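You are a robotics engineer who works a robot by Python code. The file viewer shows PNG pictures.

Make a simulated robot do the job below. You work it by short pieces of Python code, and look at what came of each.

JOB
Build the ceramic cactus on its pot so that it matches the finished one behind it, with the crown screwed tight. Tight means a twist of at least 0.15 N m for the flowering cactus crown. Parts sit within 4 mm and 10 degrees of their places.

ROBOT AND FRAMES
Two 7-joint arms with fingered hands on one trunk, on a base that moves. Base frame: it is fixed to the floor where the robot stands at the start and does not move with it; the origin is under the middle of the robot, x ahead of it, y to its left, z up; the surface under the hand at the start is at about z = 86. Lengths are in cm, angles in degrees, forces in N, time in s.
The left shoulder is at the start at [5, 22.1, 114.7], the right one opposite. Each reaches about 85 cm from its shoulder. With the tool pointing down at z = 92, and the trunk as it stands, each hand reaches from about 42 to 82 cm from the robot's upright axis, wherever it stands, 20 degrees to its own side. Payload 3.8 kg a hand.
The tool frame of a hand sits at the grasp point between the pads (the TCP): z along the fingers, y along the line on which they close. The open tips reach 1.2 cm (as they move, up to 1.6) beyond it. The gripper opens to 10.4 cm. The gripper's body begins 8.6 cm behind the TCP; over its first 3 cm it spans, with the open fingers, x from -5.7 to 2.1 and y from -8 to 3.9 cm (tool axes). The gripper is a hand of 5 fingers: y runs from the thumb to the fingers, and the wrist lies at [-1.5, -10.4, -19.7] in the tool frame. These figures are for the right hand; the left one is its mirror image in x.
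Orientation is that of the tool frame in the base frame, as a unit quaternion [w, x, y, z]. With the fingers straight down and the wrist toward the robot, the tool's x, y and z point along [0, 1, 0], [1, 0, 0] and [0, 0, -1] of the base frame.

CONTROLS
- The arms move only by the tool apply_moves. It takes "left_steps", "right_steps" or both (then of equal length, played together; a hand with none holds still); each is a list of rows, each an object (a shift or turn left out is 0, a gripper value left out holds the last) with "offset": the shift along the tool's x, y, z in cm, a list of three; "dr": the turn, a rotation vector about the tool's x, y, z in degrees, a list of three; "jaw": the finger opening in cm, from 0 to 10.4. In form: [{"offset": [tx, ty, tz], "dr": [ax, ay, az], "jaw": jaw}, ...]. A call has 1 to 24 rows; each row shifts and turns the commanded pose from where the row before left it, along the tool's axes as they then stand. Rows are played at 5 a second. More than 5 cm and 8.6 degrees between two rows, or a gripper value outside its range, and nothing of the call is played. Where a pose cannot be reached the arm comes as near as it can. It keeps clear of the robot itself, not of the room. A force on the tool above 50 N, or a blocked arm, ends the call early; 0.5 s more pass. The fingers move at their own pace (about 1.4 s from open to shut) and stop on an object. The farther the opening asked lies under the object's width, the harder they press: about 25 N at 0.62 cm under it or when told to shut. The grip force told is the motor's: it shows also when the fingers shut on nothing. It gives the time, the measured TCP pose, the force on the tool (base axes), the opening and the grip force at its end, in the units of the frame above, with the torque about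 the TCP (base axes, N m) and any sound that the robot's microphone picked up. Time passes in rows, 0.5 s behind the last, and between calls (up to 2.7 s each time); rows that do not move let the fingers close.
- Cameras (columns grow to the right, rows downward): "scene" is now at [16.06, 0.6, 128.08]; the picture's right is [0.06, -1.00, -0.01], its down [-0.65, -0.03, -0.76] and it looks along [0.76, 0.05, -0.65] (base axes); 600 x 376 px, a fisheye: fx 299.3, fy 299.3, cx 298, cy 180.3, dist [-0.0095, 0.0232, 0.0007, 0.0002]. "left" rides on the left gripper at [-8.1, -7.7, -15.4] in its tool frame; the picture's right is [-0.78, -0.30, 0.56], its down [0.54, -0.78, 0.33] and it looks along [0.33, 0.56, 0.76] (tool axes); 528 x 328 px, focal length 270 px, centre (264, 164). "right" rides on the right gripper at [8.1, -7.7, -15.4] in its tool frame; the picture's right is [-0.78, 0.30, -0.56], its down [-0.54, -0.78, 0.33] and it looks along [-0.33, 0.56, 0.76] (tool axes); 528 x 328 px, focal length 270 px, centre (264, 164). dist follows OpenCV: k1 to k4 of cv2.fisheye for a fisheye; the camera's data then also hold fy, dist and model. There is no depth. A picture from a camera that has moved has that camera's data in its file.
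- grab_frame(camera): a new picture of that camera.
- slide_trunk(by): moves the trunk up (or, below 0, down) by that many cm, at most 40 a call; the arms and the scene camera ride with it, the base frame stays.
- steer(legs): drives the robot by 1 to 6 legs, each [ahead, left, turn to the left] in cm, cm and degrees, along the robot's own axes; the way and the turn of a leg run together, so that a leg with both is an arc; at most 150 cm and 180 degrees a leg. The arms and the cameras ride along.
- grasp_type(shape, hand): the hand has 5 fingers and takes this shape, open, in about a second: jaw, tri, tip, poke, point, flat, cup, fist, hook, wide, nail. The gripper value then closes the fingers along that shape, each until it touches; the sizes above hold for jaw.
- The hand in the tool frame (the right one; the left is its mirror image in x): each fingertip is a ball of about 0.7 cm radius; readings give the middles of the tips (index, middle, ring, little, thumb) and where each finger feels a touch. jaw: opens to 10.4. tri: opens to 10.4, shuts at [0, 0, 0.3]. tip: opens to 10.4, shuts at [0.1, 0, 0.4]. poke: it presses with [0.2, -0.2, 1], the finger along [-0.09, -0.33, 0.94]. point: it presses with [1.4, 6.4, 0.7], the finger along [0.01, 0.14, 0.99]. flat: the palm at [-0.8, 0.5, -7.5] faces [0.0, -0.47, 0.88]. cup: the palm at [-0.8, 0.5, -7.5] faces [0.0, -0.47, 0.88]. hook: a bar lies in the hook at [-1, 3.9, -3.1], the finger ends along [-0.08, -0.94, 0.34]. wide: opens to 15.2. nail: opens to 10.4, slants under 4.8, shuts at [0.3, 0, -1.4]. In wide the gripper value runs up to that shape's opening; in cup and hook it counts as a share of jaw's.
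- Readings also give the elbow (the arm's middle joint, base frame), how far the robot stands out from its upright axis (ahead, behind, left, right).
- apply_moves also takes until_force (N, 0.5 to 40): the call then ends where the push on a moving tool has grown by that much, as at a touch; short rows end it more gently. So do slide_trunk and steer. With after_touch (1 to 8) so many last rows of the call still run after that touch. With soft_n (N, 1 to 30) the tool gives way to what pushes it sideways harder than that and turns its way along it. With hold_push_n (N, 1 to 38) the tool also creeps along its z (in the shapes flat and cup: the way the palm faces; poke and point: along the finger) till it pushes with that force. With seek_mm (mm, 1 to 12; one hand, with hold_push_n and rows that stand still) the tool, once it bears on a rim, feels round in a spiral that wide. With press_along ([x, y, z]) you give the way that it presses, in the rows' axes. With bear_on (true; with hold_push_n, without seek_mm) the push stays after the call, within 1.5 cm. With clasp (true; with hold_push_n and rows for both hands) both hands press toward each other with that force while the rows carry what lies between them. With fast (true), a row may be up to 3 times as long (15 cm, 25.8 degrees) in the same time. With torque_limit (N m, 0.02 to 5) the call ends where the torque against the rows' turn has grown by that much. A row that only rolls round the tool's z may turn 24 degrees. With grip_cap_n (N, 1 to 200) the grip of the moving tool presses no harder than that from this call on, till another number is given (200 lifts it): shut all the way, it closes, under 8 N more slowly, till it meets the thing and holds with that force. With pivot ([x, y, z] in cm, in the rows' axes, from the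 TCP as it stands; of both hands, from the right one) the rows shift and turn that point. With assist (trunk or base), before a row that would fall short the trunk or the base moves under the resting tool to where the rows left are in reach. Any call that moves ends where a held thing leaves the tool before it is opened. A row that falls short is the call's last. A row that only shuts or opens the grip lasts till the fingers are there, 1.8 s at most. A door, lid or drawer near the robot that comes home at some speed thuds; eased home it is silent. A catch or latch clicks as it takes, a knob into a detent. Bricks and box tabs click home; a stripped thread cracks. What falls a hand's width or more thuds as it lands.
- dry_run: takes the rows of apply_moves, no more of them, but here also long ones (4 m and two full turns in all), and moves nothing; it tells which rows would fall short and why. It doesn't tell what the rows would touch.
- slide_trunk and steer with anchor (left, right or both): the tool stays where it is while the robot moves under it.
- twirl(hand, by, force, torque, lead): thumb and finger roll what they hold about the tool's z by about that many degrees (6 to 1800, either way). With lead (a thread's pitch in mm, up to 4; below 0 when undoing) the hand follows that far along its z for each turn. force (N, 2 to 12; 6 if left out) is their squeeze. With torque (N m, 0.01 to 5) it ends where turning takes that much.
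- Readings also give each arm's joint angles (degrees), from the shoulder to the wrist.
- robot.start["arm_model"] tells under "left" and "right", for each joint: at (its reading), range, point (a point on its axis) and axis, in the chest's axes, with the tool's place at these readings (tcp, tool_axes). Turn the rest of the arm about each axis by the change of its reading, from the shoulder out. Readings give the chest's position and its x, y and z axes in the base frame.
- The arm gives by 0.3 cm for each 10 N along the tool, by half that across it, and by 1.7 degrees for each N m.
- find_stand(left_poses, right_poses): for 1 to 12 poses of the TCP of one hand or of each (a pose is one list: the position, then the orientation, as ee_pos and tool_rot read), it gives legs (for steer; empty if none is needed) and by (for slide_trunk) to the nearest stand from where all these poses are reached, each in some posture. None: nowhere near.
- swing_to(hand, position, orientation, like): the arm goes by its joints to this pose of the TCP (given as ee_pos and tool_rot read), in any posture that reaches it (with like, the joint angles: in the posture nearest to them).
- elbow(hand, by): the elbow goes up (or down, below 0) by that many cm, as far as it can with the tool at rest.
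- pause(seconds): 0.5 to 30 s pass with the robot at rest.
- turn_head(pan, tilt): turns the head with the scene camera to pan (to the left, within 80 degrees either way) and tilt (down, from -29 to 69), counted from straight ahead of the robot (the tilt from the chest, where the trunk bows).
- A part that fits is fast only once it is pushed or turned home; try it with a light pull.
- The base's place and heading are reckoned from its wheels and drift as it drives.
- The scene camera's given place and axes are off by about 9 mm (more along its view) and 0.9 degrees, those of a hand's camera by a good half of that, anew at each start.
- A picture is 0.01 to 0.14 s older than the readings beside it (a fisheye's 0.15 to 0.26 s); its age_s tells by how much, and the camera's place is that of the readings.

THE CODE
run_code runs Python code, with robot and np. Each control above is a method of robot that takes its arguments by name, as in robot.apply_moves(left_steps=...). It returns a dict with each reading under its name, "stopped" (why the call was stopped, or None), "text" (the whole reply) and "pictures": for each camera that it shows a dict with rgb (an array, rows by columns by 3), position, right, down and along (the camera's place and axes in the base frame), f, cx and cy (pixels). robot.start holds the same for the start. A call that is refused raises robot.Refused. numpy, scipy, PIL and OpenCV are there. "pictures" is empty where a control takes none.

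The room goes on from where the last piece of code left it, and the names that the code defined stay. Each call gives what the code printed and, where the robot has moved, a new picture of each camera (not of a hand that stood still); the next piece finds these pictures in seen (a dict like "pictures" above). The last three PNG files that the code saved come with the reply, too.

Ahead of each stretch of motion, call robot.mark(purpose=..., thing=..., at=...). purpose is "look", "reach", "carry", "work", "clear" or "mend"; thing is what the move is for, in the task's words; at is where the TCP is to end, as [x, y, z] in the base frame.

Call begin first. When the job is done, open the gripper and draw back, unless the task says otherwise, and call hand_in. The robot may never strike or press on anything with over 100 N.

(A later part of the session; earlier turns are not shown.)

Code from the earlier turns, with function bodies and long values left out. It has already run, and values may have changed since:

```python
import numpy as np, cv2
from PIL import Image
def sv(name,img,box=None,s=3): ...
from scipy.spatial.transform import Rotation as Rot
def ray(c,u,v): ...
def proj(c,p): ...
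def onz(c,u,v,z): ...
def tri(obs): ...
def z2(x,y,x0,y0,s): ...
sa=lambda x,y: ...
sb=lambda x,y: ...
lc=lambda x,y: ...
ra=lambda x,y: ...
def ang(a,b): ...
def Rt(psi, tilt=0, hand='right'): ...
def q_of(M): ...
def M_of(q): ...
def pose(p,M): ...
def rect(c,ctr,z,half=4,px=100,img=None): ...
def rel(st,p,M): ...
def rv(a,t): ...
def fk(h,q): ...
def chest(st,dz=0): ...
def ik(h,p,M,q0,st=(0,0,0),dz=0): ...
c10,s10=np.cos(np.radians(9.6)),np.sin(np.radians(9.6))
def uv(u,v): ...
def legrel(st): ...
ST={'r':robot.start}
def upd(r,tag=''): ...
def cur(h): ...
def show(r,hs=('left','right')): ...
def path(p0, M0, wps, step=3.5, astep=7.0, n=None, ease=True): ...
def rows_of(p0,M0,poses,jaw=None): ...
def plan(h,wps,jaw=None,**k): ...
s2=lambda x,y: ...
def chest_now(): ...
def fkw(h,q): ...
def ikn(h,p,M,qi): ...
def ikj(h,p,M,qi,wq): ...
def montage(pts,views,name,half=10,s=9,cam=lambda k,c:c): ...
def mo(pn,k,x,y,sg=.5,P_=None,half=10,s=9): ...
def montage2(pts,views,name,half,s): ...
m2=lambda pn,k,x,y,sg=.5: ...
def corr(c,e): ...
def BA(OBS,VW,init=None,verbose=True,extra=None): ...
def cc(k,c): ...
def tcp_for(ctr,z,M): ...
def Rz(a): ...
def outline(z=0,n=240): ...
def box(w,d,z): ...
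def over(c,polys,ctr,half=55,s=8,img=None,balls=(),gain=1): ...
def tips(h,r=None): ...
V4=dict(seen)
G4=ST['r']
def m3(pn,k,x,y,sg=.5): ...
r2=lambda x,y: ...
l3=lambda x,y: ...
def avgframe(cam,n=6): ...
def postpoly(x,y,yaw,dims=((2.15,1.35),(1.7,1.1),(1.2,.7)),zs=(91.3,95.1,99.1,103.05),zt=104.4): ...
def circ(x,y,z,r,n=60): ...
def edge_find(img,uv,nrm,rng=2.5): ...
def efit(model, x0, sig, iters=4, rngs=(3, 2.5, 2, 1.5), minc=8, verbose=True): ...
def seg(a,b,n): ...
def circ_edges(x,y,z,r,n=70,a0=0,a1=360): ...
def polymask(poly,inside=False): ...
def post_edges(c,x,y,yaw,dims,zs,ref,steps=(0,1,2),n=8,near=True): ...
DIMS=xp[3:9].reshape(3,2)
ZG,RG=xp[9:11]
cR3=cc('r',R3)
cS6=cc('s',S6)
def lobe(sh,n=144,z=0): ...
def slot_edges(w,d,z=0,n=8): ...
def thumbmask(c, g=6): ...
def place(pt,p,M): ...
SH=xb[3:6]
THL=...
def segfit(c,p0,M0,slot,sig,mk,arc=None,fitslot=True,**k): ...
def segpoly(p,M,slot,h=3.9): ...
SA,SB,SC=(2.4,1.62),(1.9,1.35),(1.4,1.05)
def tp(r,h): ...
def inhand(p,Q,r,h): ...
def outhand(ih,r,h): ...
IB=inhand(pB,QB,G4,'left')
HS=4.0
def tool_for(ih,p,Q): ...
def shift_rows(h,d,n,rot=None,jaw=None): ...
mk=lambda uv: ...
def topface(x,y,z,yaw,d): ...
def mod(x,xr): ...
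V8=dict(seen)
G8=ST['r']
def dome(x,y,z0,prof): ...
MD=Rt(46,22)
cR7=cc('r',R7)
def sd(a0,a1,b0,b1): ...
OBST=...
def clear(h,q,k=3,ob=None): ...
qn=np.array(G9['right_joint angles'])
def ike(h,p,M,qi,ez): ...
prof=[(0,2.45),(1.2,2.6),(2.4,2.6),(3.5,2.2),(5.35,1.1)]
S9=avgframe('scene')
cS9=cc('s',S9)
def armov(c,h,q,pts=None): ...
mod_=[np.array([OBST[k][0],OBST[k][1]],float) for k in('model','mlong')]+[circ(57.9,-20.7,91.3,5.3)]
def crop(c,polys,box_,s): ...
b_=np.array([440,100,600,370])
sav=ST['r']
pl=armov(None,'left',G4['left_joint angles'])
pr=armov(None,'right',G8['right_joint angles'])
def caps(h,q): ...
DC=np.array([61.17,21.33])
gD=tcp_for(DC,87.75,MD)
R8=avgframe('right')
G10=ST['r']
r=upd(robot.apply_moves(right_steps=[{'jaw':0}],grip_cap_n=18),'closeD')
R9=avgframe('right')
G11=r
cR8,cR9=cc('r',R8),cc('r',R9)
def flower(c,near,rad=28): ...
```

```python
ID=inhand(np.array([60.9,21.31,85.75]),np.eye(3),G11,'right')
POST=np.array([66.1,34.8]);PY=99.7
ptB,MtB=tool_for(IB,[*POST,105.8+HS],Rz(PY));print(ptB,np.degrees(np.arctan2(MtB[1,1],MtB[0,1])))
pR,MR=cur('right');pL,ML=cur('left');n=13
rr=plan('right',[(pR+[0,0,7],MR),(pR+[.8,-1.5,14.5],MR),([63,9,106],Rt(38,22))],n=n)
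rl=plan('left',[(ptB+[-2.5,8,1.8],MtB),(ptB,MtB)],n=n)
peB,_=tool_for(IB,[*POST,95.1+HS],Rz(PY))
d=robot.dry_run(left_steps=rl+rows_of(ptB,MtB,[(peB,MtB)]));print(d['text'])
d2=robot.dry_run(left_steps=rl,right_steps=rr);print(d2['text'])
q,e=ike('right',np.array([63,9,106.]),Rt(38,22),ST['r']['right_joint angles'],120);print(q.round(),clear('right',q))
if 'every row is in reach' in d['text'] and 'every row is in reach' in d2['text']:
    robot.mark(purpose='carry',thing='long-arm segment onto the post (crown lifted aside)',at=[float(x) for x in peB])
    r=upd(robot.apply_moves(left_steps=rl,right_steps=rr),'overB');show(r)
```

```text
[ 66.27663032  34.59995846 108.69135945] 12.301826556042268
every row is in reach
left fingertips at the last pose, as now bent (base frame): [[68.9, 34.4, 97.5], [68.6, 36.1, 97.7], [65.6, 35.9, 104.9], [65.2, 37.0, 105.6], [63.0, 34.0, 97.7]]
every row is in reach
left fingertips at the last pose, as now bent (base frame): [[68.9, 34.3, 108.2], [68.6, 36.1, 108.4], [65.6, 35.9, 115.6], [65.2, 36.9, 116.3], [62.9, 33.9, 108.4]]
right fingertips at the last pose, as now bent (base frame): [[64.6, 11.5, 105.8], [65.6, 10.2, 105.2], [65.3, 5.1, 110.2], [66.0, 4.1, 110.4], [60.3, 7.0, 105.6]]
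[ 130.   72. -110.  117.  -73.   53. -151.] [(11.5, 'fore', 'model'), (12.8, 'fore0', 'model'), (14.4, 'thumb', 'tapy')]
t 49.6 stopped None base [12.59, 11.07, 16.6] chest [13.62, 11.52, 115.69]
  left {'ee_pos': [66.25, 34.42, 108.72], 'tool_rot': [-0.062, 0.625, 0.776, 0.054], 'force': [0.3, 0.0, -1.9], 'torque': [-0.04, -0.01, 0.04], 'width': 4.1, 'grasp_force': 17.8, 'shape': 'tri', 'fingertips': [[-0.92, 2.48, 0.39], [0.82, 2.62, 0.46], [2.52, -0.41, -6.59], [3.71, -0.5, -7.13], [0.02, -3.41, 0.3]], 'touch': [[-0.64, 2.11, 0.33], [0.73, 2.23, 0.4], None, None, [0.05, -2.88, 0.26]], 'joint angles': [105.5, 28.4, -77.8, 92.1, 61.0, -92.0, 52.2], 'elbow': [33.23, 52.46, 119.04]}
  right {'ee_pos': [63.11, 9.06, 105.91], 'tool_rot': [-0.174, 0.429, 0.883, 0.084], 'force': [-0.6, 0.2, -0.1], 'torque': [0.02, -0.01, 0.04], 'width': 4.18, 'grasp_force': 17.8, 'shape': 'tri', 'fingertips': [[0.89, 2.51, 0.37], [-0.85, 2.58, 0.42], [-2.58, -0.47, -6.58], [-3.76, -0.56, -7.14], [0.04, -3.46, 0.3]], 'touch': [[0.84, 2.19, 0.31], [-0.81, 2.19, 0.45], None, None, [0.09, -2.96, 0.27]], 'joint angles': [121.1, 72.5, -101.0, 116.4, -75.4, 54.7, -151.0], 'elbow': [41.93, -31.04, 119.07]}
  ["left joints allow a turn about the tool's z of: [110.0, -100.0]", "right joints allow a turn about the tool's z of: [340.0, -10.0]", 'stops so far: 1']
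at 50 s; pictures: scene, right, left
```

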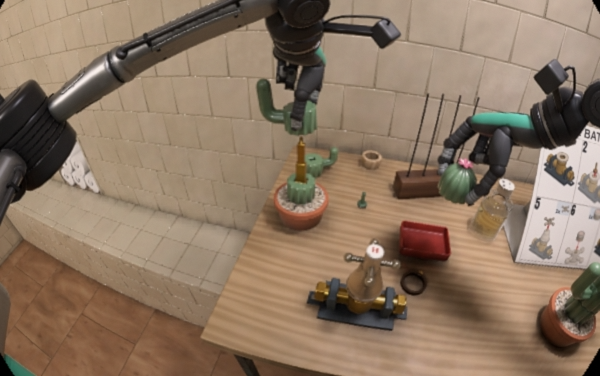

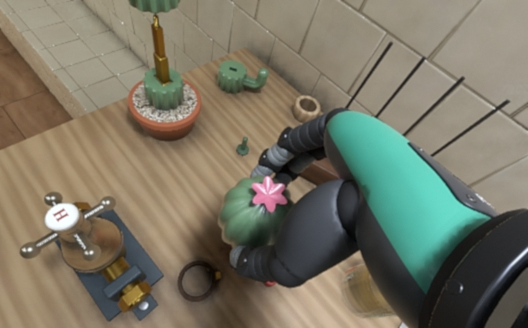

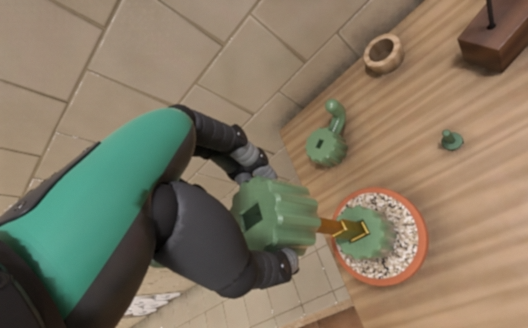

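```python
G12=ST['r'];L5=avgframe('left');R10=avgframe('right');S10=avgframe('scene')
cL5,cR10,cS10=cc('l',L5),cc('r',R10),cc('s',S10)
p,Q=outhand(IB,G12,'left');print(p,Rot.from_matrix(Q).as_euler('zyx',degrees=True))
pq=postpoly(*POST,PY,dims=DIMS)+[circ(*POST,ZG,RG)]
ims=[over(cL5,pq+segpoly(p,Q,SB,HS),(66.2,34.6,103),half=110,s=6,gain=1.2)]
Image.fromarray(ims[0]).save('a.png')
ims=[over(cR10,pq+segpoly(p,Q,SB,HS),(66.2,34.6,102.5),half=40,s=10,gain=1.2),over(cS10,pq+segpoly(p,Q,SB,HS),(66.2,34.6,104),half=40,s=10,gain=1.2)]
Image.fromarray(np.hstack(ims)).save('b.png')
ims=[over(cR10,[],(66.2,34.6,102.5),half=40,s=10,gain=1.2),over(cS10,[],(66.2,34.6,104),half=40,s=10,gain=1.2)]
Image.fromarray(np.hstack(ims)).save('c.png')
```

```text
[ 66.06935702  34.614179   109.82903625] [99.67313326 -0.2122906   0.30729807]
at 50 s; pictures: a.png, b.png, c.png
```

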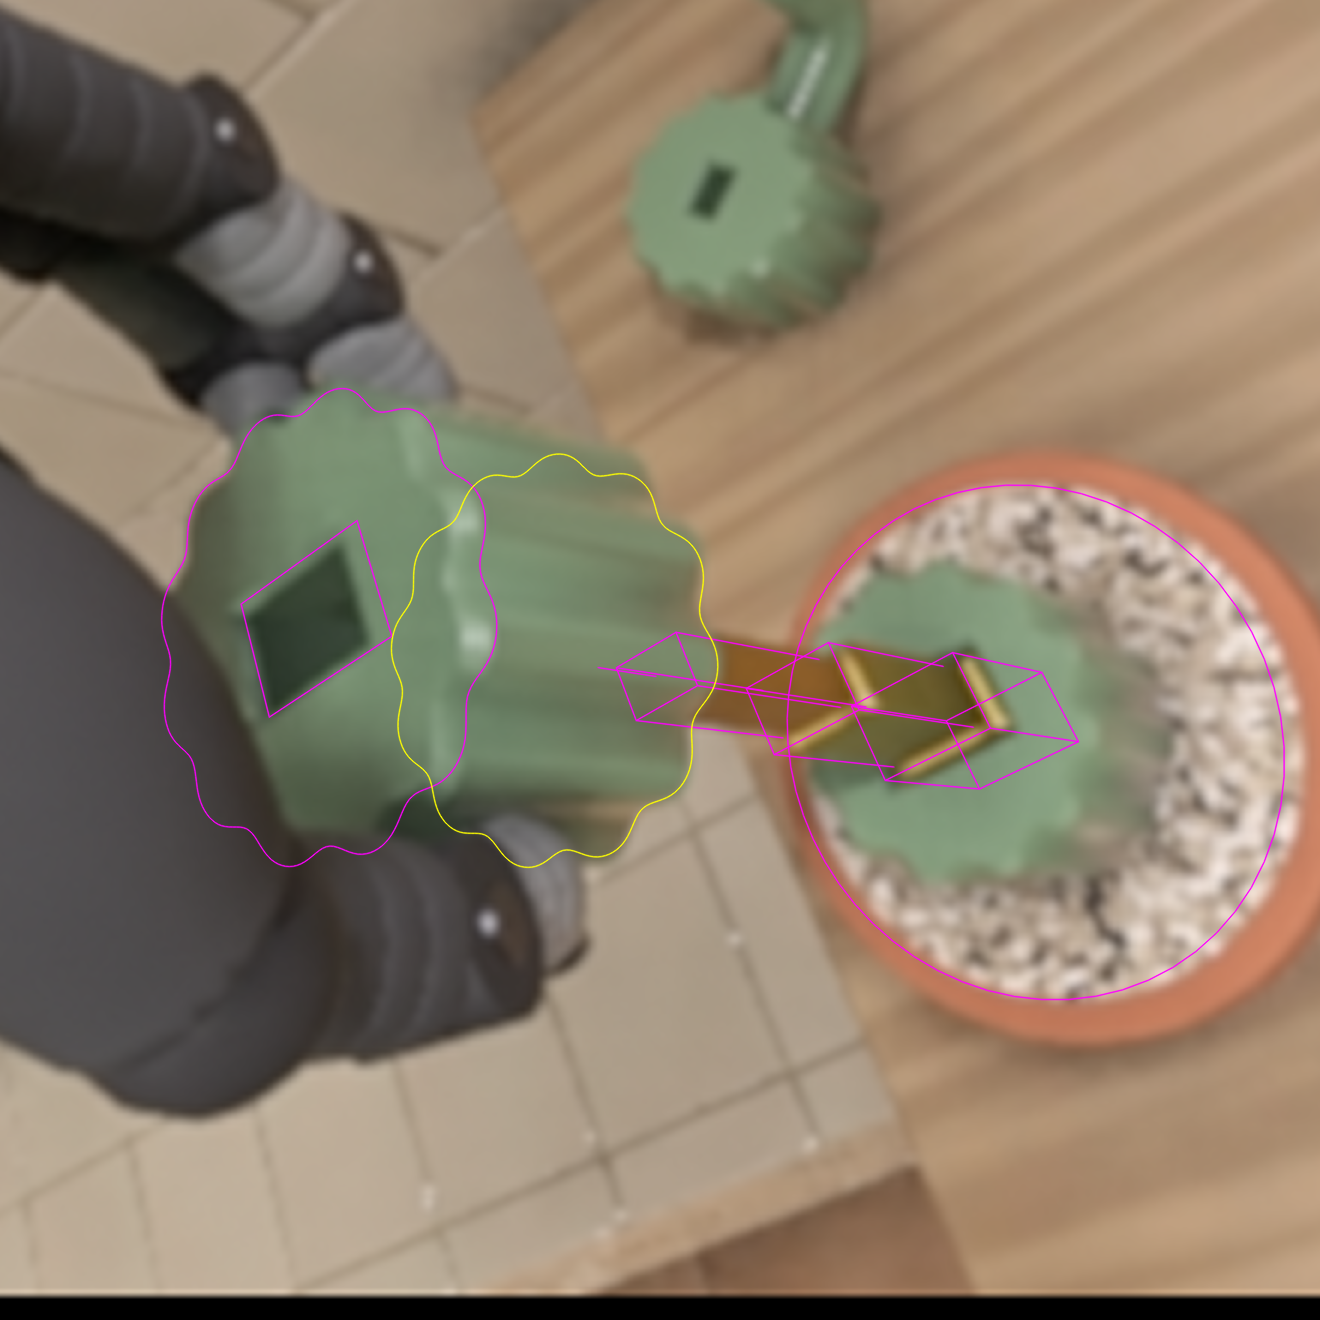

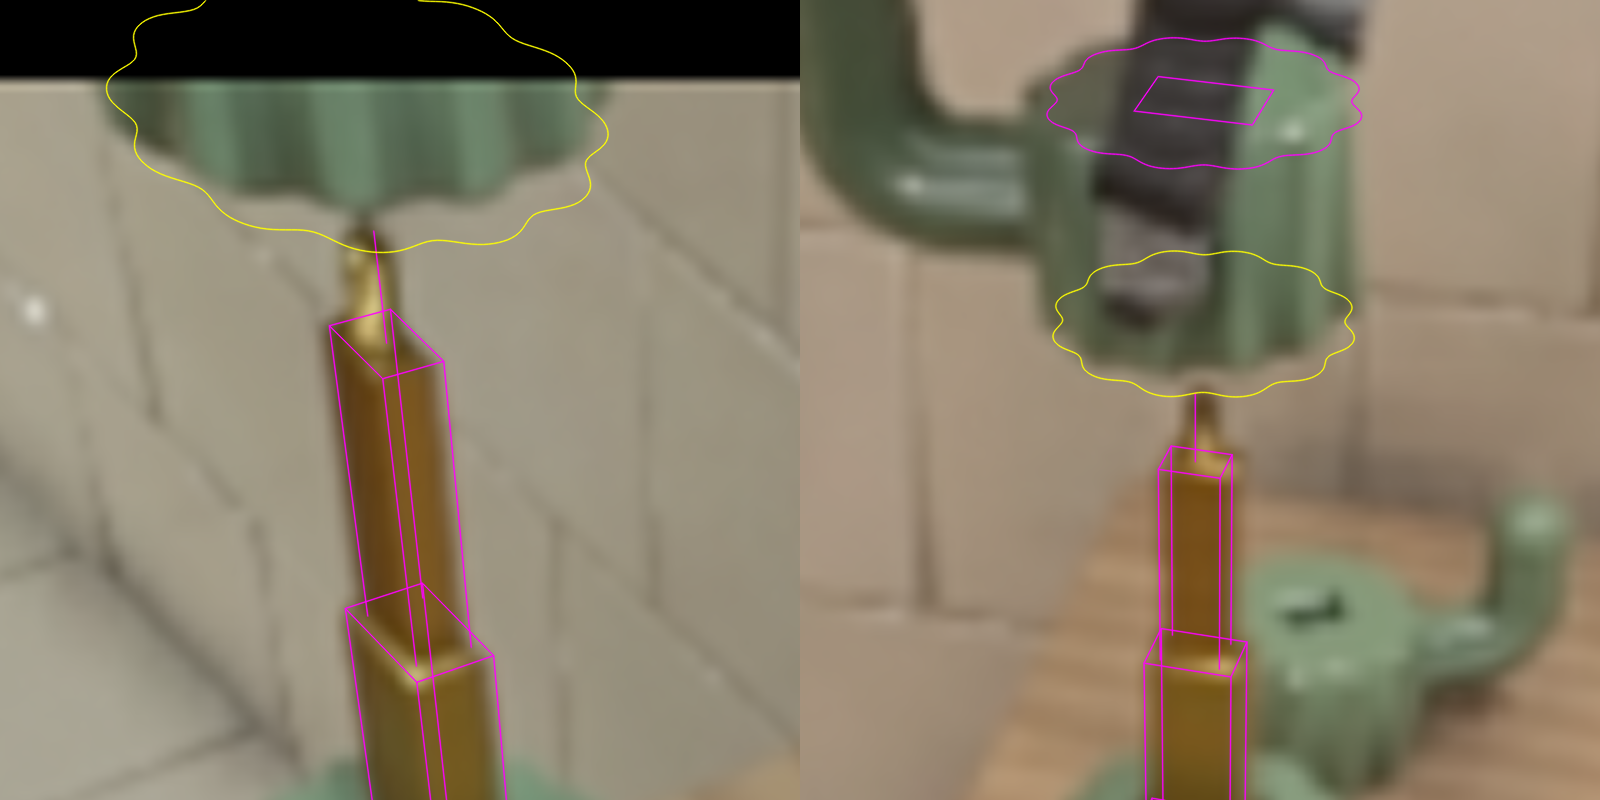

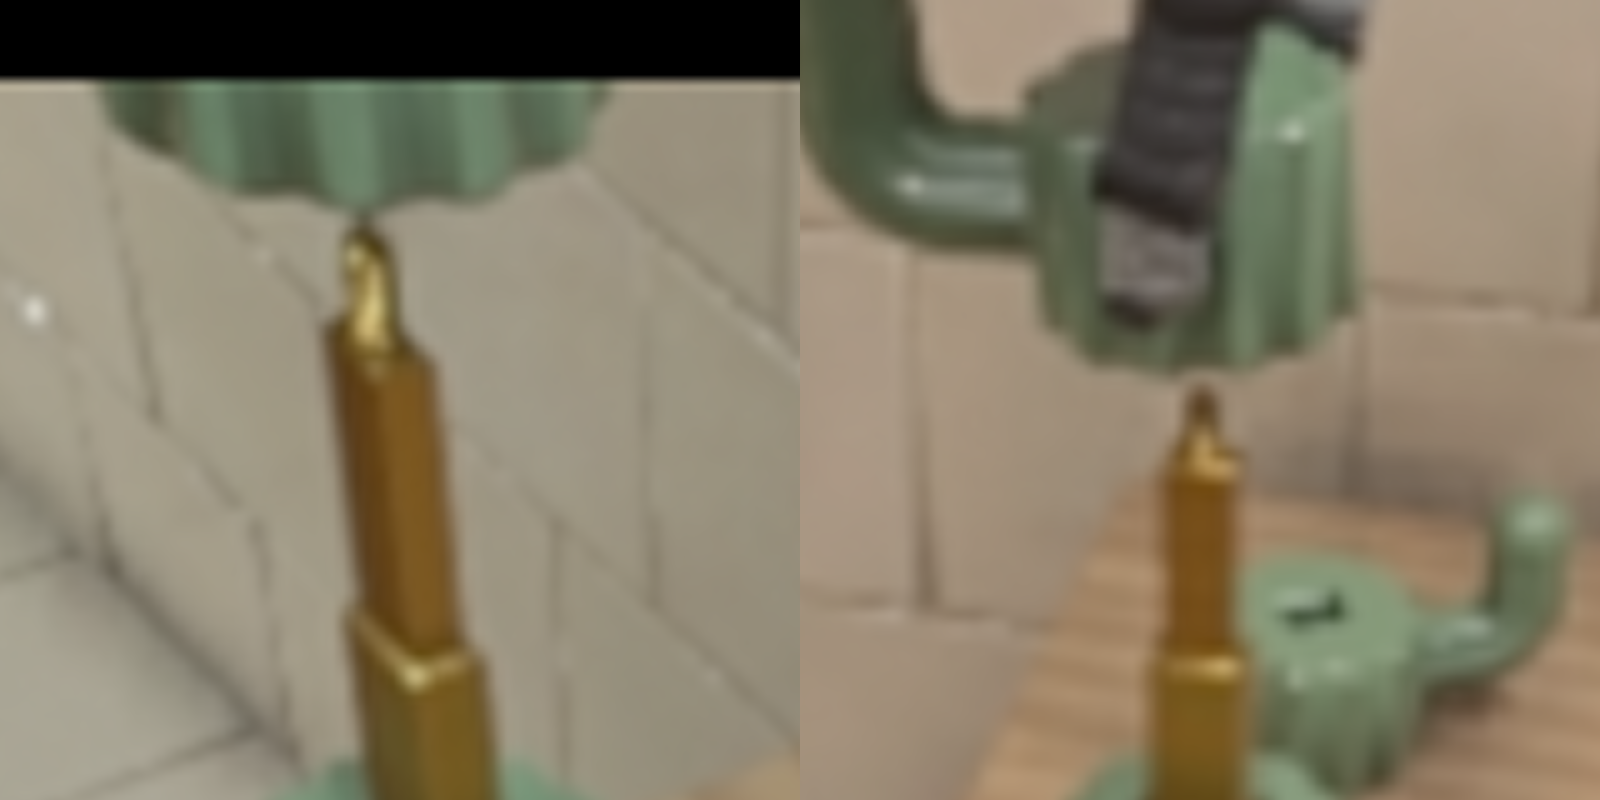

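```python
def move_about(h,piv,d,rotvec_deg):
    p,M=cur(h);Rr=Rot.from_rotvec(np.radians(rotvec_deg)).as_matrix()
    return np.array(piv)+Rr@(p-np.array(piv))+np.array(d,float),Rr@M
bot=p-[0,0,HS]
p1,M1=move_about('left',bot,[0,-.04,-1.3],2.3*np.array([c10,s10,0]))
p0,M0=cur('left')
ps=[(p1,M1)]+path(p1,M1,[(p1+[0,0,-9.9],M1)],n=12,ease=False)
r=upd(robot.apply_moves(left_steps=rows_of(p0,M0,ps),until_force=6),'lowerB');show(r,('left',))
print(outhand(IB,r,'left')[0])
```

```text
t 54.8 stopped stopped in row 13 (left hand): the force on the tool changed by as much as was asked; the commanded pose now lies on the row's line, as far along as the tool got base [12.59, 11.07, 16.6] chest [13.61, 11.51, 115.71]
  left {'ee_pos': [66.19, 34.28, 98.06], 'tool_rot': [-0.078, 0.623, 0.775, 0.066], 'force': [1.4, 1.4, -0.7], 'torque': [-0.07, -0.01, 0.0], 'width': 4.05, 'grasp_force': 18.6, 'shape': 'tri', 'fingertips': [[-0.92, 2.48, 0.39], [0.92, 2.56, 0.46], [2.52, -0.41, -6.59], [3.71, -0.5, -7.13], [0.02, -3.41, 0.3]], 'touch': [[-0.85, 1.99, 0.4], [0.77, 2.18, 0.32], None, None, [0.2, -2.94, 0.29]], 'joint angles': [97.4, 29.6, -85.5, 96.5, 52.2, -85.5, 58.7], 'elbow': [32.97, 52.62, 115.27]}
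  ["left joints allow a turn about the tool's z of: [120.0, -110.0]", 'stops so far: 1', "stopped in row 13 (left hand): the force on the tool changed by as much as was asked; the commanded pose now lies on the row's line, as far along as the tool got"]
[66.01984799 34.43038104 99.17746705]
at 55 s; pictures: scene, left
```

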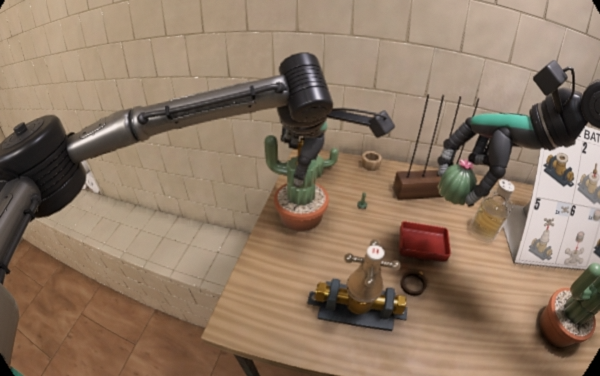

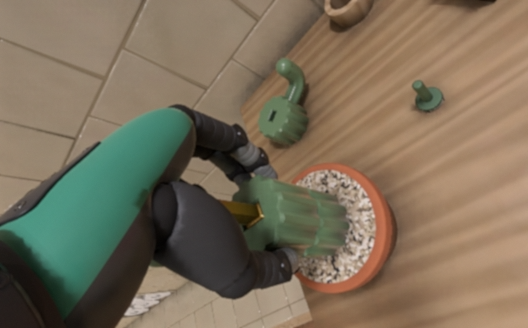

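```python
G13=ST['r'];L6=avgframe('left');R11=avgframe('right');cL6,cR11=cc('l',L6),cc('r',R11)
Image.fromarray(np.hstack([over(cR11,[],(66.2,34.6,97.5),half=55,s=7,gain=1.2),over(cL6,[],(66.2,34.6,97.5),half=77,s=5,gain=1.2)])).save('a.png')
def modC(x,xr):
    o=[]
    for c in (cL5,cL6):
        o.append((c,*place(slot_edges(x[4],x[5],0,5),x[:3],Rz(x[3])),None))
        l=lobe(SH);keep=np.abs((np.arange(144)+.5)*2.5-130)<85
        o.append((c,*place((l[0][keep],l[1][keep]),x[:3],Rz(x[3])),None))
    return o
xc=efit(modC,[80.6,38.55,89.69,-47.4,1.2,.9],[1,1,.15,4,.2,.2],rngs=(3.5,3,2,1.5))
CC=xc[:3];CY=xc[3]
armC=lambda p,yaw:[np.array([[0,0,-2],[5.6,0,-2],[5.6,0,1.48]])@Rz(yaw).T+p]
Image.fromarray(np.hstack([over(c,segpoly(CC,Rz(CY),xc[4:6])[:2]+armC(CC,CY),CC+[1.5,-1.5,0],half=50,s=8) for c in (cL5,cL6)])).save('b.png')
wc=onz(cL6,240,109,85.75);print('table corner',wc,'u',wc[0]*c10+wc[1]*s10,'C u',CC[0]*c10+CC[1]*s10)
OB2={'stack':((*POST,86),(*POST,97),2.6),'post':((*POST,99),(*POST,104),.7),'long':((65.15,40.3,97),(65.15,40.3,102.9),1.05)}
ql=np.array(G13['left_joint angles'])
for ps_,tl in [(12.6,15),(12.6,22),(12.6,28),(0,22)]:
    for ez in (106,112):
        M=Rt(ps_,tl,'left');q,e=ike('left',tcp_for(CC,88.5,M),M,ql,ez);print(ps_,tl,ez,q.round(),round(e,2),fkw('left',q)[2][[3,5]].round(1).tolist(),clear('left',q,3,OB2))
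```

```text
fit [ 80.17  38.1   90.23 -45.4    1.3    0.71] sd [0.05 0.04 0.06 0.82 0.04 0.04] n [20, 68, 20, 68] med 0.34
table corner [89.71230036 47.66827481 85.75      ] u 96.40555107644347 C u 85.39952254304055
12.6 15 106 [ 76.  15. -59.  50.  54. -55.  30.] 0.0 [[35.9, 46.4, 106.0], [68.5, 42.3, 107.2]] [(0.9, 'fore', 'long'), (0.9, 'wrist', 'long'), (4.0, 'brk', 'long')]
12.6 15 112 [ 92.  18. -94.  50.  81. -43.  37.] 0.0 [[36.5, 48.1, 112.0], [68.5, 42.3, 107.2]] [(0.9, 'wrist', 'long'), (1.5, 'fore', 'long'), (4.0, 'brk', 'long')]
12.6 22 106 [ 76.  17. -61.  50.  63. -51.  29.] 0.0 [[35.2, 47.6, 106.0], [68.0, 44.5, 106.2]] [(1.2, 'wrist', 'long'), (1.7, 'fore', 'long'), (3.8, 'brk', 'long')]
12.6 22 112 [ 92.  20. -97.  50.  92. -37.  33.] 0.0 [[35.9, 49.0, 112.0], [68.0, 44.5, 106.2]] [(1.2, 'wrist', 'long'), (2.0, 'fore', 'long'), (3.8, 'brk', 'long')]
12.6 28 106 [ 76.  19. -62.  49.  72. -47.  26.] 0.0 [[34.8, 48.4, 106.0], [67.6, 46.3, 105.2]] [(2.0, 'wrist', 'long'), (2.8, 'fore', 'long'), (3.8, 'brk', 'long')]
12.6 28 112 [  92.   22. -100.   49.  104.  -33.   27.] 0.0 [[35.6, 49.6, 112.0], [67.6, 46.3, 105.2]] [(2.0, 'wrist', 'long'), (2.9, 'fore', 'long'), (3.8, 'brk', 'long')]
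0 22 106 [ 75.   9. -41.  36.  63. -58.   0.] 0.0 [[36.9, 44.1, 106.0], [69.7, 47.0, 106.2]] [(3.3, 'fore', 'long'), (3.6, 'cam', 'post'), (3.9, 'wrist', 'long')]
0 22 112 [  92.   15. -100.   36.  118.  -41.   -0.] 0.0 [[37.3, 46.5, 112.0], [69.7, 47.0, 106.2]] [(3.6, 'cam', 'post'), (3.9, 'wrist', 'long'), (4.2, 'fore', 'long')]
at 55 s; pictures: a.png, b.png
```

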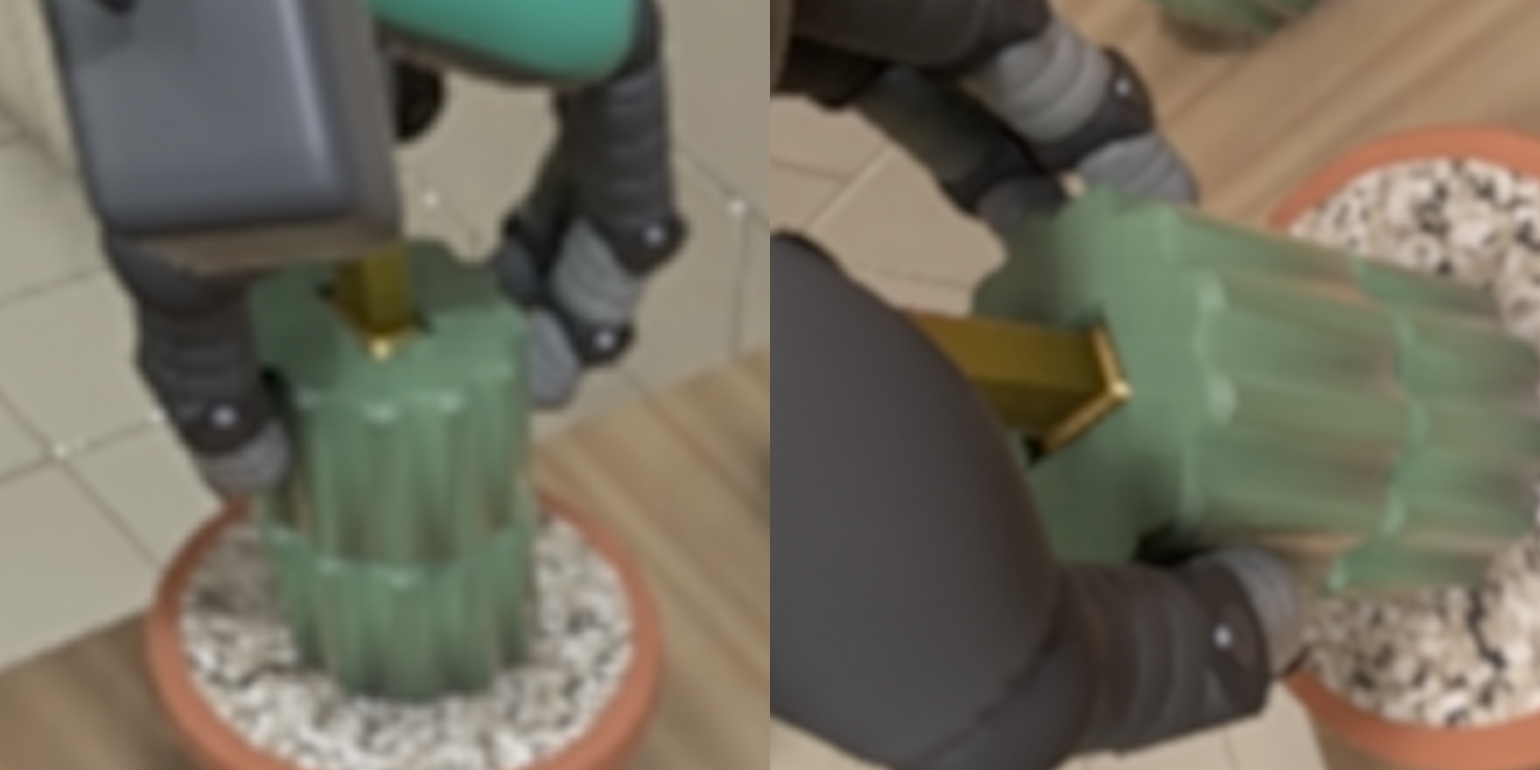

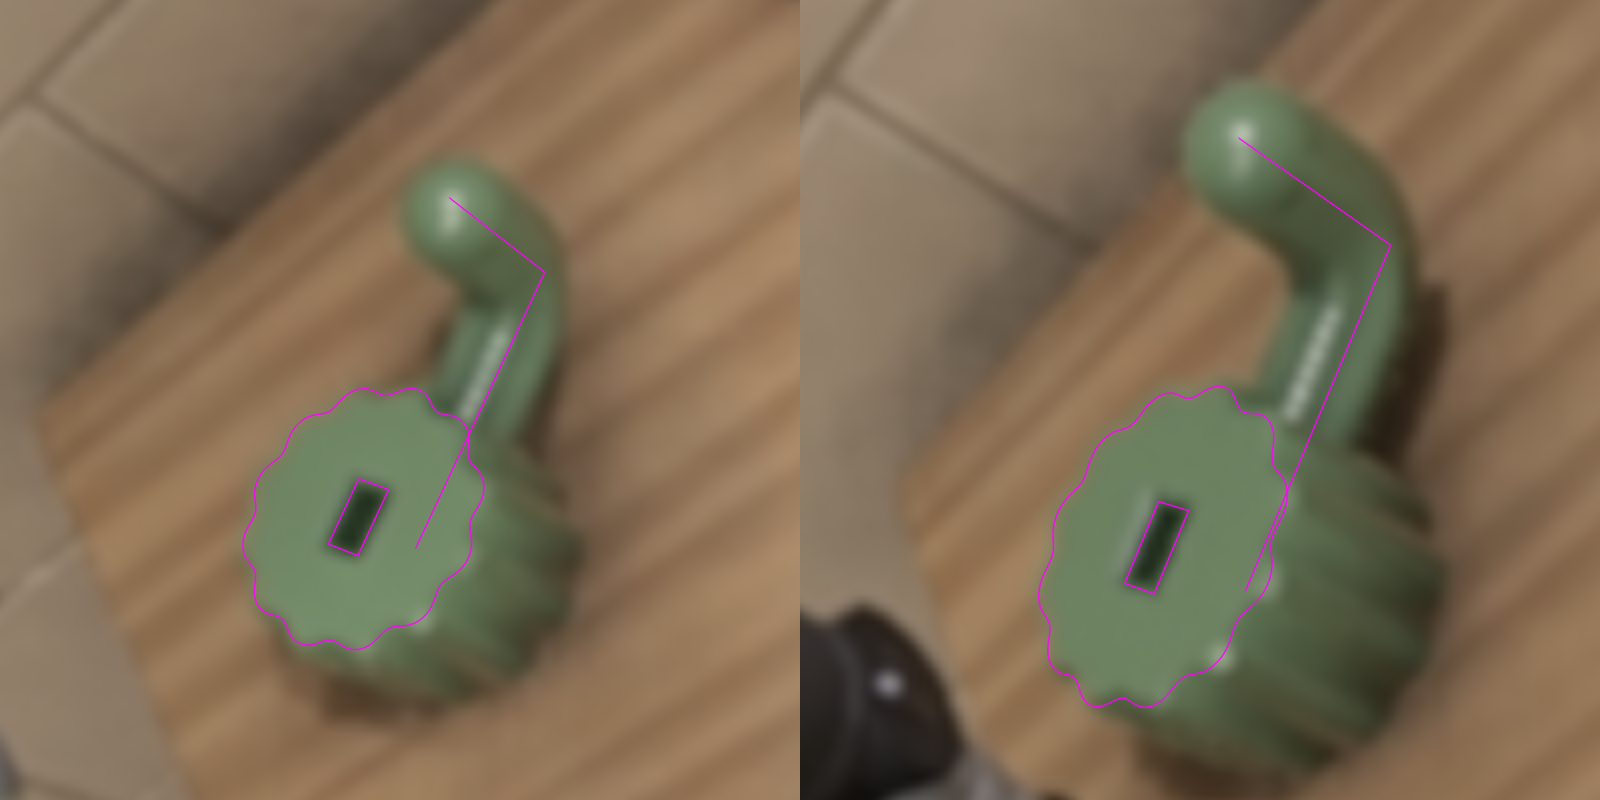

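```python
def modC2(x,xr): return modC([x[0],x[1],89.69,*x[2:]],None)
xc=efit(modC2,[80.6,38.5,-46,1.3,.75],[1,1,4,.2,.2],rngs=(3.5,3,2,1.5));CC=np.array([xc[0],xc[1],89.69]);CY=xc[2]
def Rl(psi,tl,lean,h='left'):
    ax=np.array([-np.sin(np.radians(psi)),np.cos(np.radians(psi)),0])
    return Rot.from_rotvec(np.radians(lean)*ax).as_matrix()@Rt(psi,tl,h)
for ps_,tl,ln in [(12,25,0),(12,25,6),(12,22,9),(10,25,6)]:
    M=Rl(ps_,tl,ln)
    for z in (88.5,99):
        q,e=ike('left',tcp_for(CC,z,M),M,ql,110);print(ps_,tl,ln,z,q.round(),round(e,2),fkw('left',q)[2][[3,5]].round(1).tolist(),clear('left',q,3,OB2))
MC=Rl(12,25,6);gC=tcp_for(CC,88.5,MC)
p0,M0=cur('left')
ps=path(p0,M0,[(p0+[0,0,6.5],M0),(p0+[1.5,.3,10.5],Rt(12,-5,'left')),([75,37.3,107.5],Rl(12,16,2)),(gC+[-.3,0,13],MC),(gC+[0,0,8.5],MC)],step=3.2)
rl=rows_of(p0,M0,ps,7.4)
print(len(rl),robot.dry_run(left_steps=rl+rows_of(*ps[-1],[(gC,MC)]))['text'])
q=ql
for p_,M_ in ps:
    q,e=ike('left',p_,M_,q,114);print(p_.round(1),q.round(),round(e,2),clear('left',q,2,OB2),'thumb tip',(p_+M_@[0,-4.6,.3]).round(1))
```

```text
fit [ 80.6   38.5  -44.44   1.34   0.67] sd [0.02 0.02 1.08 0.06 0.06] n [19, 66, 20, 68] med 0.75
12 25 0 88.5 [ 87.  20. -86.  46.  90. -40.  26.] 0.0 [[35.8, 48.7, 110.0], [68.3, 46.0, 105.8]] [(2.2, 'wrist', 'long'), (2.9, 'fore', 'long'), (4.2, 'cam', 'post')]
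12 25 0 99 [ 84.  18. -56.  51.  67. -60.  28.] 0.0 [[36.1, 48.2, 110.0], [68.3, 46.0, 116.3]] [(6.8, 'thumb', 'stack'), (6.9, 'thumb', 'long'), (7.2, 'thumb', 'post')]
12 25 6 88.5 [ 86.  13. -79.  34.  91. -49.  20.] 0.0 [[37.4, 45.5, 110.0], [70.2, 46.3, 106.7]] [(3.7, 'fore', 'long'), (3.9, 'wrist', 'long'), (5.7, 'thumb', 'stack')]
12 25 6 99 [ 83.   6. -33.  38.  50. -71.  20.] 0.0 [[38.2, 43.7, 110.0], [70.2, 46.3, 117.2]] [(7.4, 'thumb', 'long'), (7.5, 'thumb', 'stack'), (7.6, 'thumb', 'post')]
12 22 9 88.5 [ 84.   4. -57.  22.  70. -57.  14.] 0.0 [[38.8, 41.7, 110.0], [71.4, 45.7, 107.6]] [(3.1, 'fore', 'long'), (4.7, 'wrist', 'long'), (6.0, 'thumb', 'stack')]
12 22 9 99 [ 84.  -5.  -1.  30.  17. -77.  11.] 0.19 [[39.6, 39.4, 111.3], [71.2, 45.6, 118.1]] [(7.6, 'thumb', 'long'), (7.7, 'thumb', 'post'), (7.7, 'thumb', 'stack')]
10 25 6 88.5 [ 86.  11. -77.  30.  92. -50.  15.] 0.0 [[37.8, 44.8, 110.0], [70.5, 46.7, 106.7]] [(3.9, 'fore', 'long'), (4.3, 'wrist', 'long'), (5.8, 'thumb', 'stack')]
10 25 6 99 [ 82.   2. -21.  36.  40. -73.  14.] 0.0 [[38.7, 42.2, 110.0], [70.5, 46.7, 117.2]] [(7.4, 'thumb', 'long'), (7.6, 'thumb', 'stack'), (7.7, 'thumb', 'post')]
12 every row is in reach
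left fingertips at the last pose, as now bent (base frame): [[83.3, 38.3, 88.2], [83.0, 39.9, 87.4], [79.7, 43.7, 93.4], [79.4, 45.0, 93.3], [77.3, 37.9, 88.5]]
[66.2 34.3 99.6] [ 94.  29. -79.  96.  50. -90.  56.] 0.0 [(1.2, 'palm', 'post'), (2.9, 'thumb', 'post')] thumb tip [61.7 33.4 99.3]
[ 66.2  34.3 102.6] [ 94.  28. -74.  95.  50. -94.  53.] 0.0 [(3.4, 'thumb', 'post'), (4.1, 'palm', 'post')] thumb tip [ 61.7  33.4 102.3]
[ 66.3  34.3 105.7] [ 93.  26. -68.  94.  50. -97.  49.] 0.0 [(5.1, 'thumb', 'post'), (7.2, 'palm', 'post')] thumb tip [ 61.8  33.4 105.4]
[ 67.6  34.6 108.5] [ 92.  24. -61.  90.  51. -97.  46.] 0.0 [(6.7, 'thumb', 'post'), (9.4, 'thumb', 'long')] thumb tip [ 63.1  33.6 108.2]
[ 69.4  35.1 108.5] [ 92.  25. -60.  85.  55. -91.  45.] 0.0 [(6.1, 'thumb', 'post'), (8.6, 'thumb', 'long')] thumb tip [ 64.9  34.2 108.2]
[ 71.8  36.1 108.1] [ 92.  25. -60.  78.  59. -85.  43.] 0.0 [(5.6, 'thumb', 'post'), (7.7, 'thumb', 'long')] thumb tip [ 67.3  35.1 107.9]
[ 74.3  37.1 107.7] [ 92.  24. -60.  70.  64. -78.  40.] 0.0 [(5.9, 'thumb', 'post'), (7.3, 'thumb', 'long')] thumb tip [ 69.9  36.1 107.5]
[ 76.7  37.8 106.6] [ 92.  21. -59.  61.  67. -74.  36.] 0.0 [(6.4, 'thumb', 'post'), (7.4, 'thumb', 'long')] thumb tip [ 72.2  36.7 106.6]
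[ 79.   38.4 104.2] [ 92.  17. -60.  49.  70. -70.  30.] 0.0 [(7.0, 'thumb', 'post'), (7.5, 'thumb', 'long')] thumb tip [ 74.5  37.3 104.3]
[ 80.3  38.7 101.5] [ 93.  14. -63.  40.  77. -65.  25.] 0.0 [(7.5, 'thumb', 'long'), (7.5, 'thumb', 'post')] thumb tip [ 75.8  37.6 101.7]
[80.6 38.7 98.6] [ 94.  15. -74.  39.  87. -59.  25.] 0.0 [(7.3, 'thumb', 'stack'), (7.4, 'thumb', 'long')] thumb tip [76.1 37.6 98.8]
[80.6 38.7 97. ] [ 94.  15. -80.  39.  92. -56.  25.] 0.0 [(6.6, 'thumb', 'stack'), (7.4, 'thumb', 'long')] thumb tip [76.1 37.6 97.2]
at 55 s; pictures: scene
```

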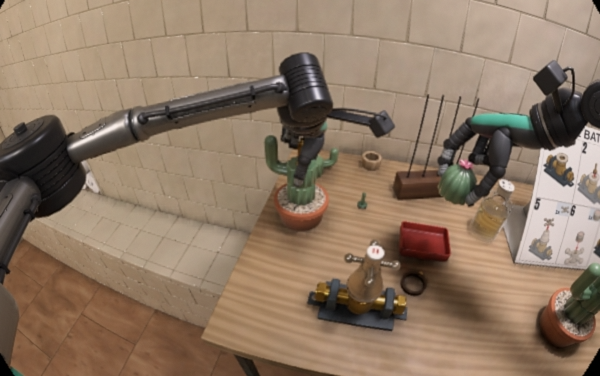

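```python
MC=Rl(13,25,5);gC=tcp_for(CC,88.5,MC)
robot.mark(purpose='clear',thing='long-arm segment',at=[66.3,34.3,107])
r=upd(robot.apply_moves(left_steps=[{'jaw':7.4}]),'openB');show(r,('left',))
p0,M0=cur('left')
ps=path(p0,M0,[(p0+[0,0,6.5],M0),(p0+[1.5,.3,10.5],Rt(12,-5,'left')),([75,37.3,107.5],Rl(12,16,2)),(gC+[-.3,0,13],MC),(gC+[0,0,7.5],MC)],step=3.2)
robot.mark(purpose='reach',thing='short-arm segment',at=[float(x) for x in gC])
r=upd(robot.apply_moves(left_steps=rows_of(p0,M0,ps,7.4)),'preC');show(r,('left',));print(clear('left',r['left_joint angles'],3,OB2))
G14=r;L7=avgframe('left');cL7=cc('l',L7)
def segfit_tab(c,p,yaw,slot,mk):
    def m(x,xr): return [(c,*place(lobe(SH),[x[0],x[1],p[2]],Rz(x[2])),mk),(c,*place(slot_edges(slot[0]+x[3],slot[1]+x[3],0,6),[x[0],x[1],p[2]],Rz(x[2])),mk)]
    return efit(m,[p[0],p[1],yaw,0],[1,1,4,.2],rngs=(4,3,2,1.5),minc=5)
xc=segfit_tab(cL7,CC,-46,(1.35,.95),THL);C7=np.array([xc[0],xc[1],89.69])
Image.fromarray(over(cL7,segpoly(C7,Rz(xc[2]),(1.35,.95))[:2]+armC(C7,xc[2]),C7+[1.5,-1.5,0],half=60,s=9,gain=1.3)).save('a.png')
```

```text
t 56.5 stopped None base [12.59, 11.07, 16.6] chest [13.61, 11.48, 115.72]
  left {'ee_pos': [66.22, 34.27, 98.03], 'tool_rot': [-0.079, 0.624, 0.775, 0.066], 'force': [-0.3, -0.1, 0.3], 'mean force': [0.19, 0.66, 0.1], 'torque': [0.03, -0.01, 0.01], 'width': 7.56, 'grasp_force': 0.1, 'shape': 'tri', 'fingertips': [[-0.84, 4.34, 0.37], [0.89, 4.42, 0.44], [2.47, -0.65, -5.77], [3.71, -0.79, -6.29], [-0.01, -4.53, 0.33]], 'joint angles': [97.3, 29.6, -85.5, 96.5, 52.1, -85.6, 58.6], 'elbow': [32.97, 52.62, 115.27]}
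  ["left joints allow a turn about the tool's z of: [120.0, -110.0]", 'stops so far: 1']
t 59.7 stopped None base [12.59, 11.07, 16.6] chest [13.47, 11.58, 115.81]
  left {'ee_pos': [80.58, 38.73, 95.92], 'tool_rot': [0.145, 0.6, 0.769, -0.167], 'force': [-0.4, -0.4, 0.2], 'torque': [0.0, -0.02, -0.02], 'width': 7.56, 'grasp_force': 0.0, 'shape': 'tri', 'fingertips': [[-0.84, 4.34, 0.37], [0.89, 4.42, 0.44], [2.52, -0.65, -5.54], [3.72, -0.87, -6.2], [-0.01, -4.53, 0.33]], 'joint angles': [87.9, 15.0, -65.9, 40.9, 77.3, -58.1, 26.0], 'elbow': [36.56, 46.66, 111.28]}
  ["left joints allow a turn about the tool's z of: [20.0, -30.0]", 'stops so far: 1']
[(6.2, 'thumb', 'stack'), (7.3, 'palm', 'long'), (7.4, 'thumb', 'long')]
fit [ 8.059e+01  3.835e+01 -4.489e+01 -1.000e-02] sd [0.01 0.01 0.55 0.02] n [68, 24] med 0.45
at 60 s; pictures: scene, left, a.png
```

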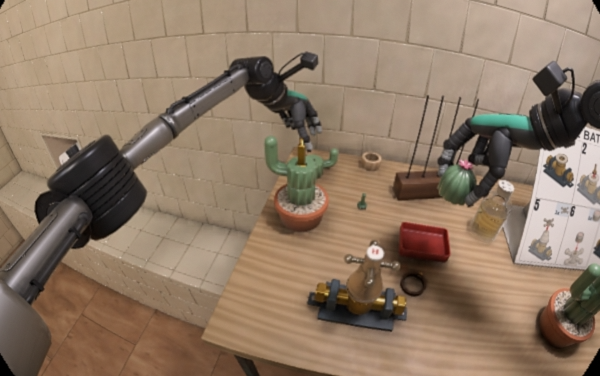

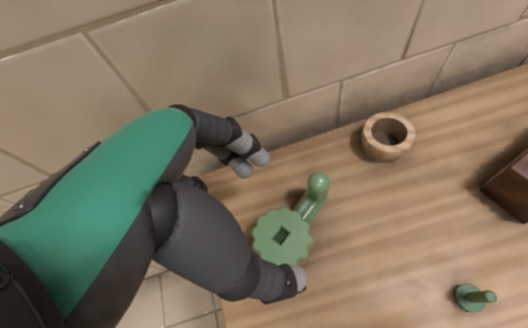

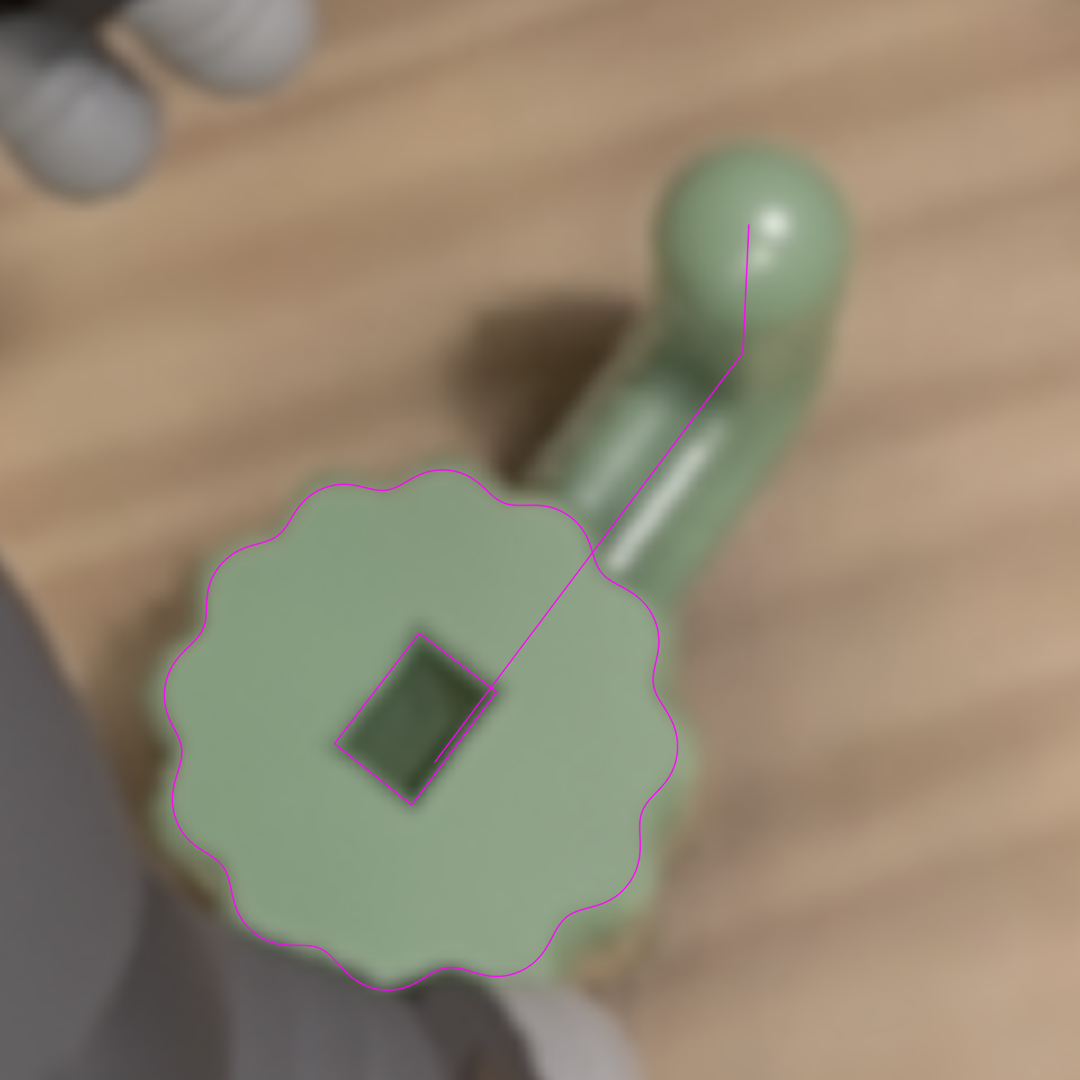

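```python
o=MC@np.array([.15,-.1,.35]);gC=np.array([C7[0]-o[0],C7[1]-o[1],88.6])
rl=plan('left',[(gC+[0,0,3.5],MC),(gC,MC)],jaw=7.4,n=5)
d=robot.dry_run(left_steps=rl);print(d['text'])
if 'every row is in reach' in d['text']:
    r=upd(robot.apply_moves(left_steps=rl),'downC');show(r,('left',));print(clear('left',r['left_joint angles'],3,OB2))
    G15=r;L8=avgframe('left');cL8=cc('l',L8)
    xc=segfit_tab(cL8,C7,-45.3,(1.35,.95),THL);C8=np.array([xc[0],xc[1],89.69]);print('in hand',inhand(C8-[0,0,1.4],np.eye(3),r,'left')[0])
    ims=[over(cL8,segpoly(C8,Rz(xc[2]),(1.35,.95))[:2]+armC(C8,xc[2]),C8+[1.5,-1.5,0],half=80,s=5,gain=1.3,balls=tips('left'))]
    if r['stopped'] is None and np.linalg.norm(inhand(C8-[0,0,1.4],np.eye(3),r,'left')[0][:2]-[.15,-.1])<.45:
        r=upd(robot.apply_moves(left_steps=[{'jaw':0}],grip_cap_n=18),'closeC');show(r,('left',))
        G16=r;L9=avgframe('left');cL9=cc('l',L9)
        xc=segfit_tab(cL9,C8,xc[2],(1.35,.95),THL);C9=np.array([xc[0],xc[1],89.69])
        ims.append(over(cL9,segpoly(C9,Rz(xc[2]),(1.35,.95))[:2]+armC(C9,xc[2]),C8+[1.5,-1.5,0],half=80,s=5,gain=1.3,balls=tips('left')))
    Image.fromarray(np.hstack(ims)).save('a.png')
```

```text
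every row is in reach
left fingertips at the last pose, as now bent (base frame): [[85.2, 38.5, 88.2], [84.8, 40.0, 87.5], [79.4, 42.8, 92.6], [79.0, 44.2, 92.8], [76.4, 37.3, 88.8]]
t 61.2 stopped None base [12.59, 11.07, 16.6] chest [13.49, 11.59, 115.8]
  left {'ee_pos': [80.83, 38.32, 88.71], 'tool_rot': [0.142, 0.6, 0.768, -0.172], 'force': [1.2, 0.4, -0.7], 'torque': [-0.02, 0.02, 0.0], 'width': 7.56, 'grasp_force': 0.1, 'shape': 'tri', 'fingertips': [[-0.84, 4.34, 0.37], [0.89, 4.42, 0.44], [2.52, -0.65, -5.54], [3.72, -0.87, -6.2], [-0.01, -4.53, 0.33]], 'joint angles': [82.0, 11.6, -64.8, 34.8, 76.6, -52.0, 21.2], 'elbow': [37.26, 45.03, 108.56]}
  ["left joints allow a turn about the tool's z of: [20.0, -30.0]", 'stops so far: 1']
[(3.2, 'fore', 'long'), (3.6, 'wrist', 'long'), (5.7, 'thumb', 'stack')]
fit [ 80.63  38.26 -45.05   0.13] sd [0.01 0.01 0.39 0.02] n [76, 17] med 0.44
in hand [ 0.16984506 -0.16491115  0.40350628]
t 62.9 stopped None base [12.59, 11.07, 16.6] chest [13.49, 11.58, 115.8]
  left {'ee_pos': [80.82, 38.39, 88.9], 'tool_rot': [0.143, 0.599, 0.769, -0.171], 'force': [-0.3, -0.6, 0.3], 'mean force': [0.19, -0.1, -0.08], 'torque': [0.02, -0.04, 0.02], 'width': 4.95, 'grasp_force': 5.7, 'shape': 'tri', 'fingertips': [[-0.85, 2.55, 0.57], [0.88, 3.04, 0.28], [2.52, -0.65, -5.54], [3.72, -0.87, -6.2], [0.0, -3.81, 0.33]], 'touch': [[-0.65, 2.04, 0.52], None, None, None, None], 'joint angles': [81.9, 11.9, -64.9, 35.4, 76.4, -52.1, 21.5], 'elbow': [37.27, 45.35, 108.29]}
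  ["left joints allow a turn about the tool's z of: [20.0, -30.0]", 'stops so far: 1']
fit [ 80.61  38.3  -45.49   0.12] sd [0.01 0.01 0.35 0.02] n [78, 18] med 0.3
at 63 s; pictures: scene, left, a.png
```

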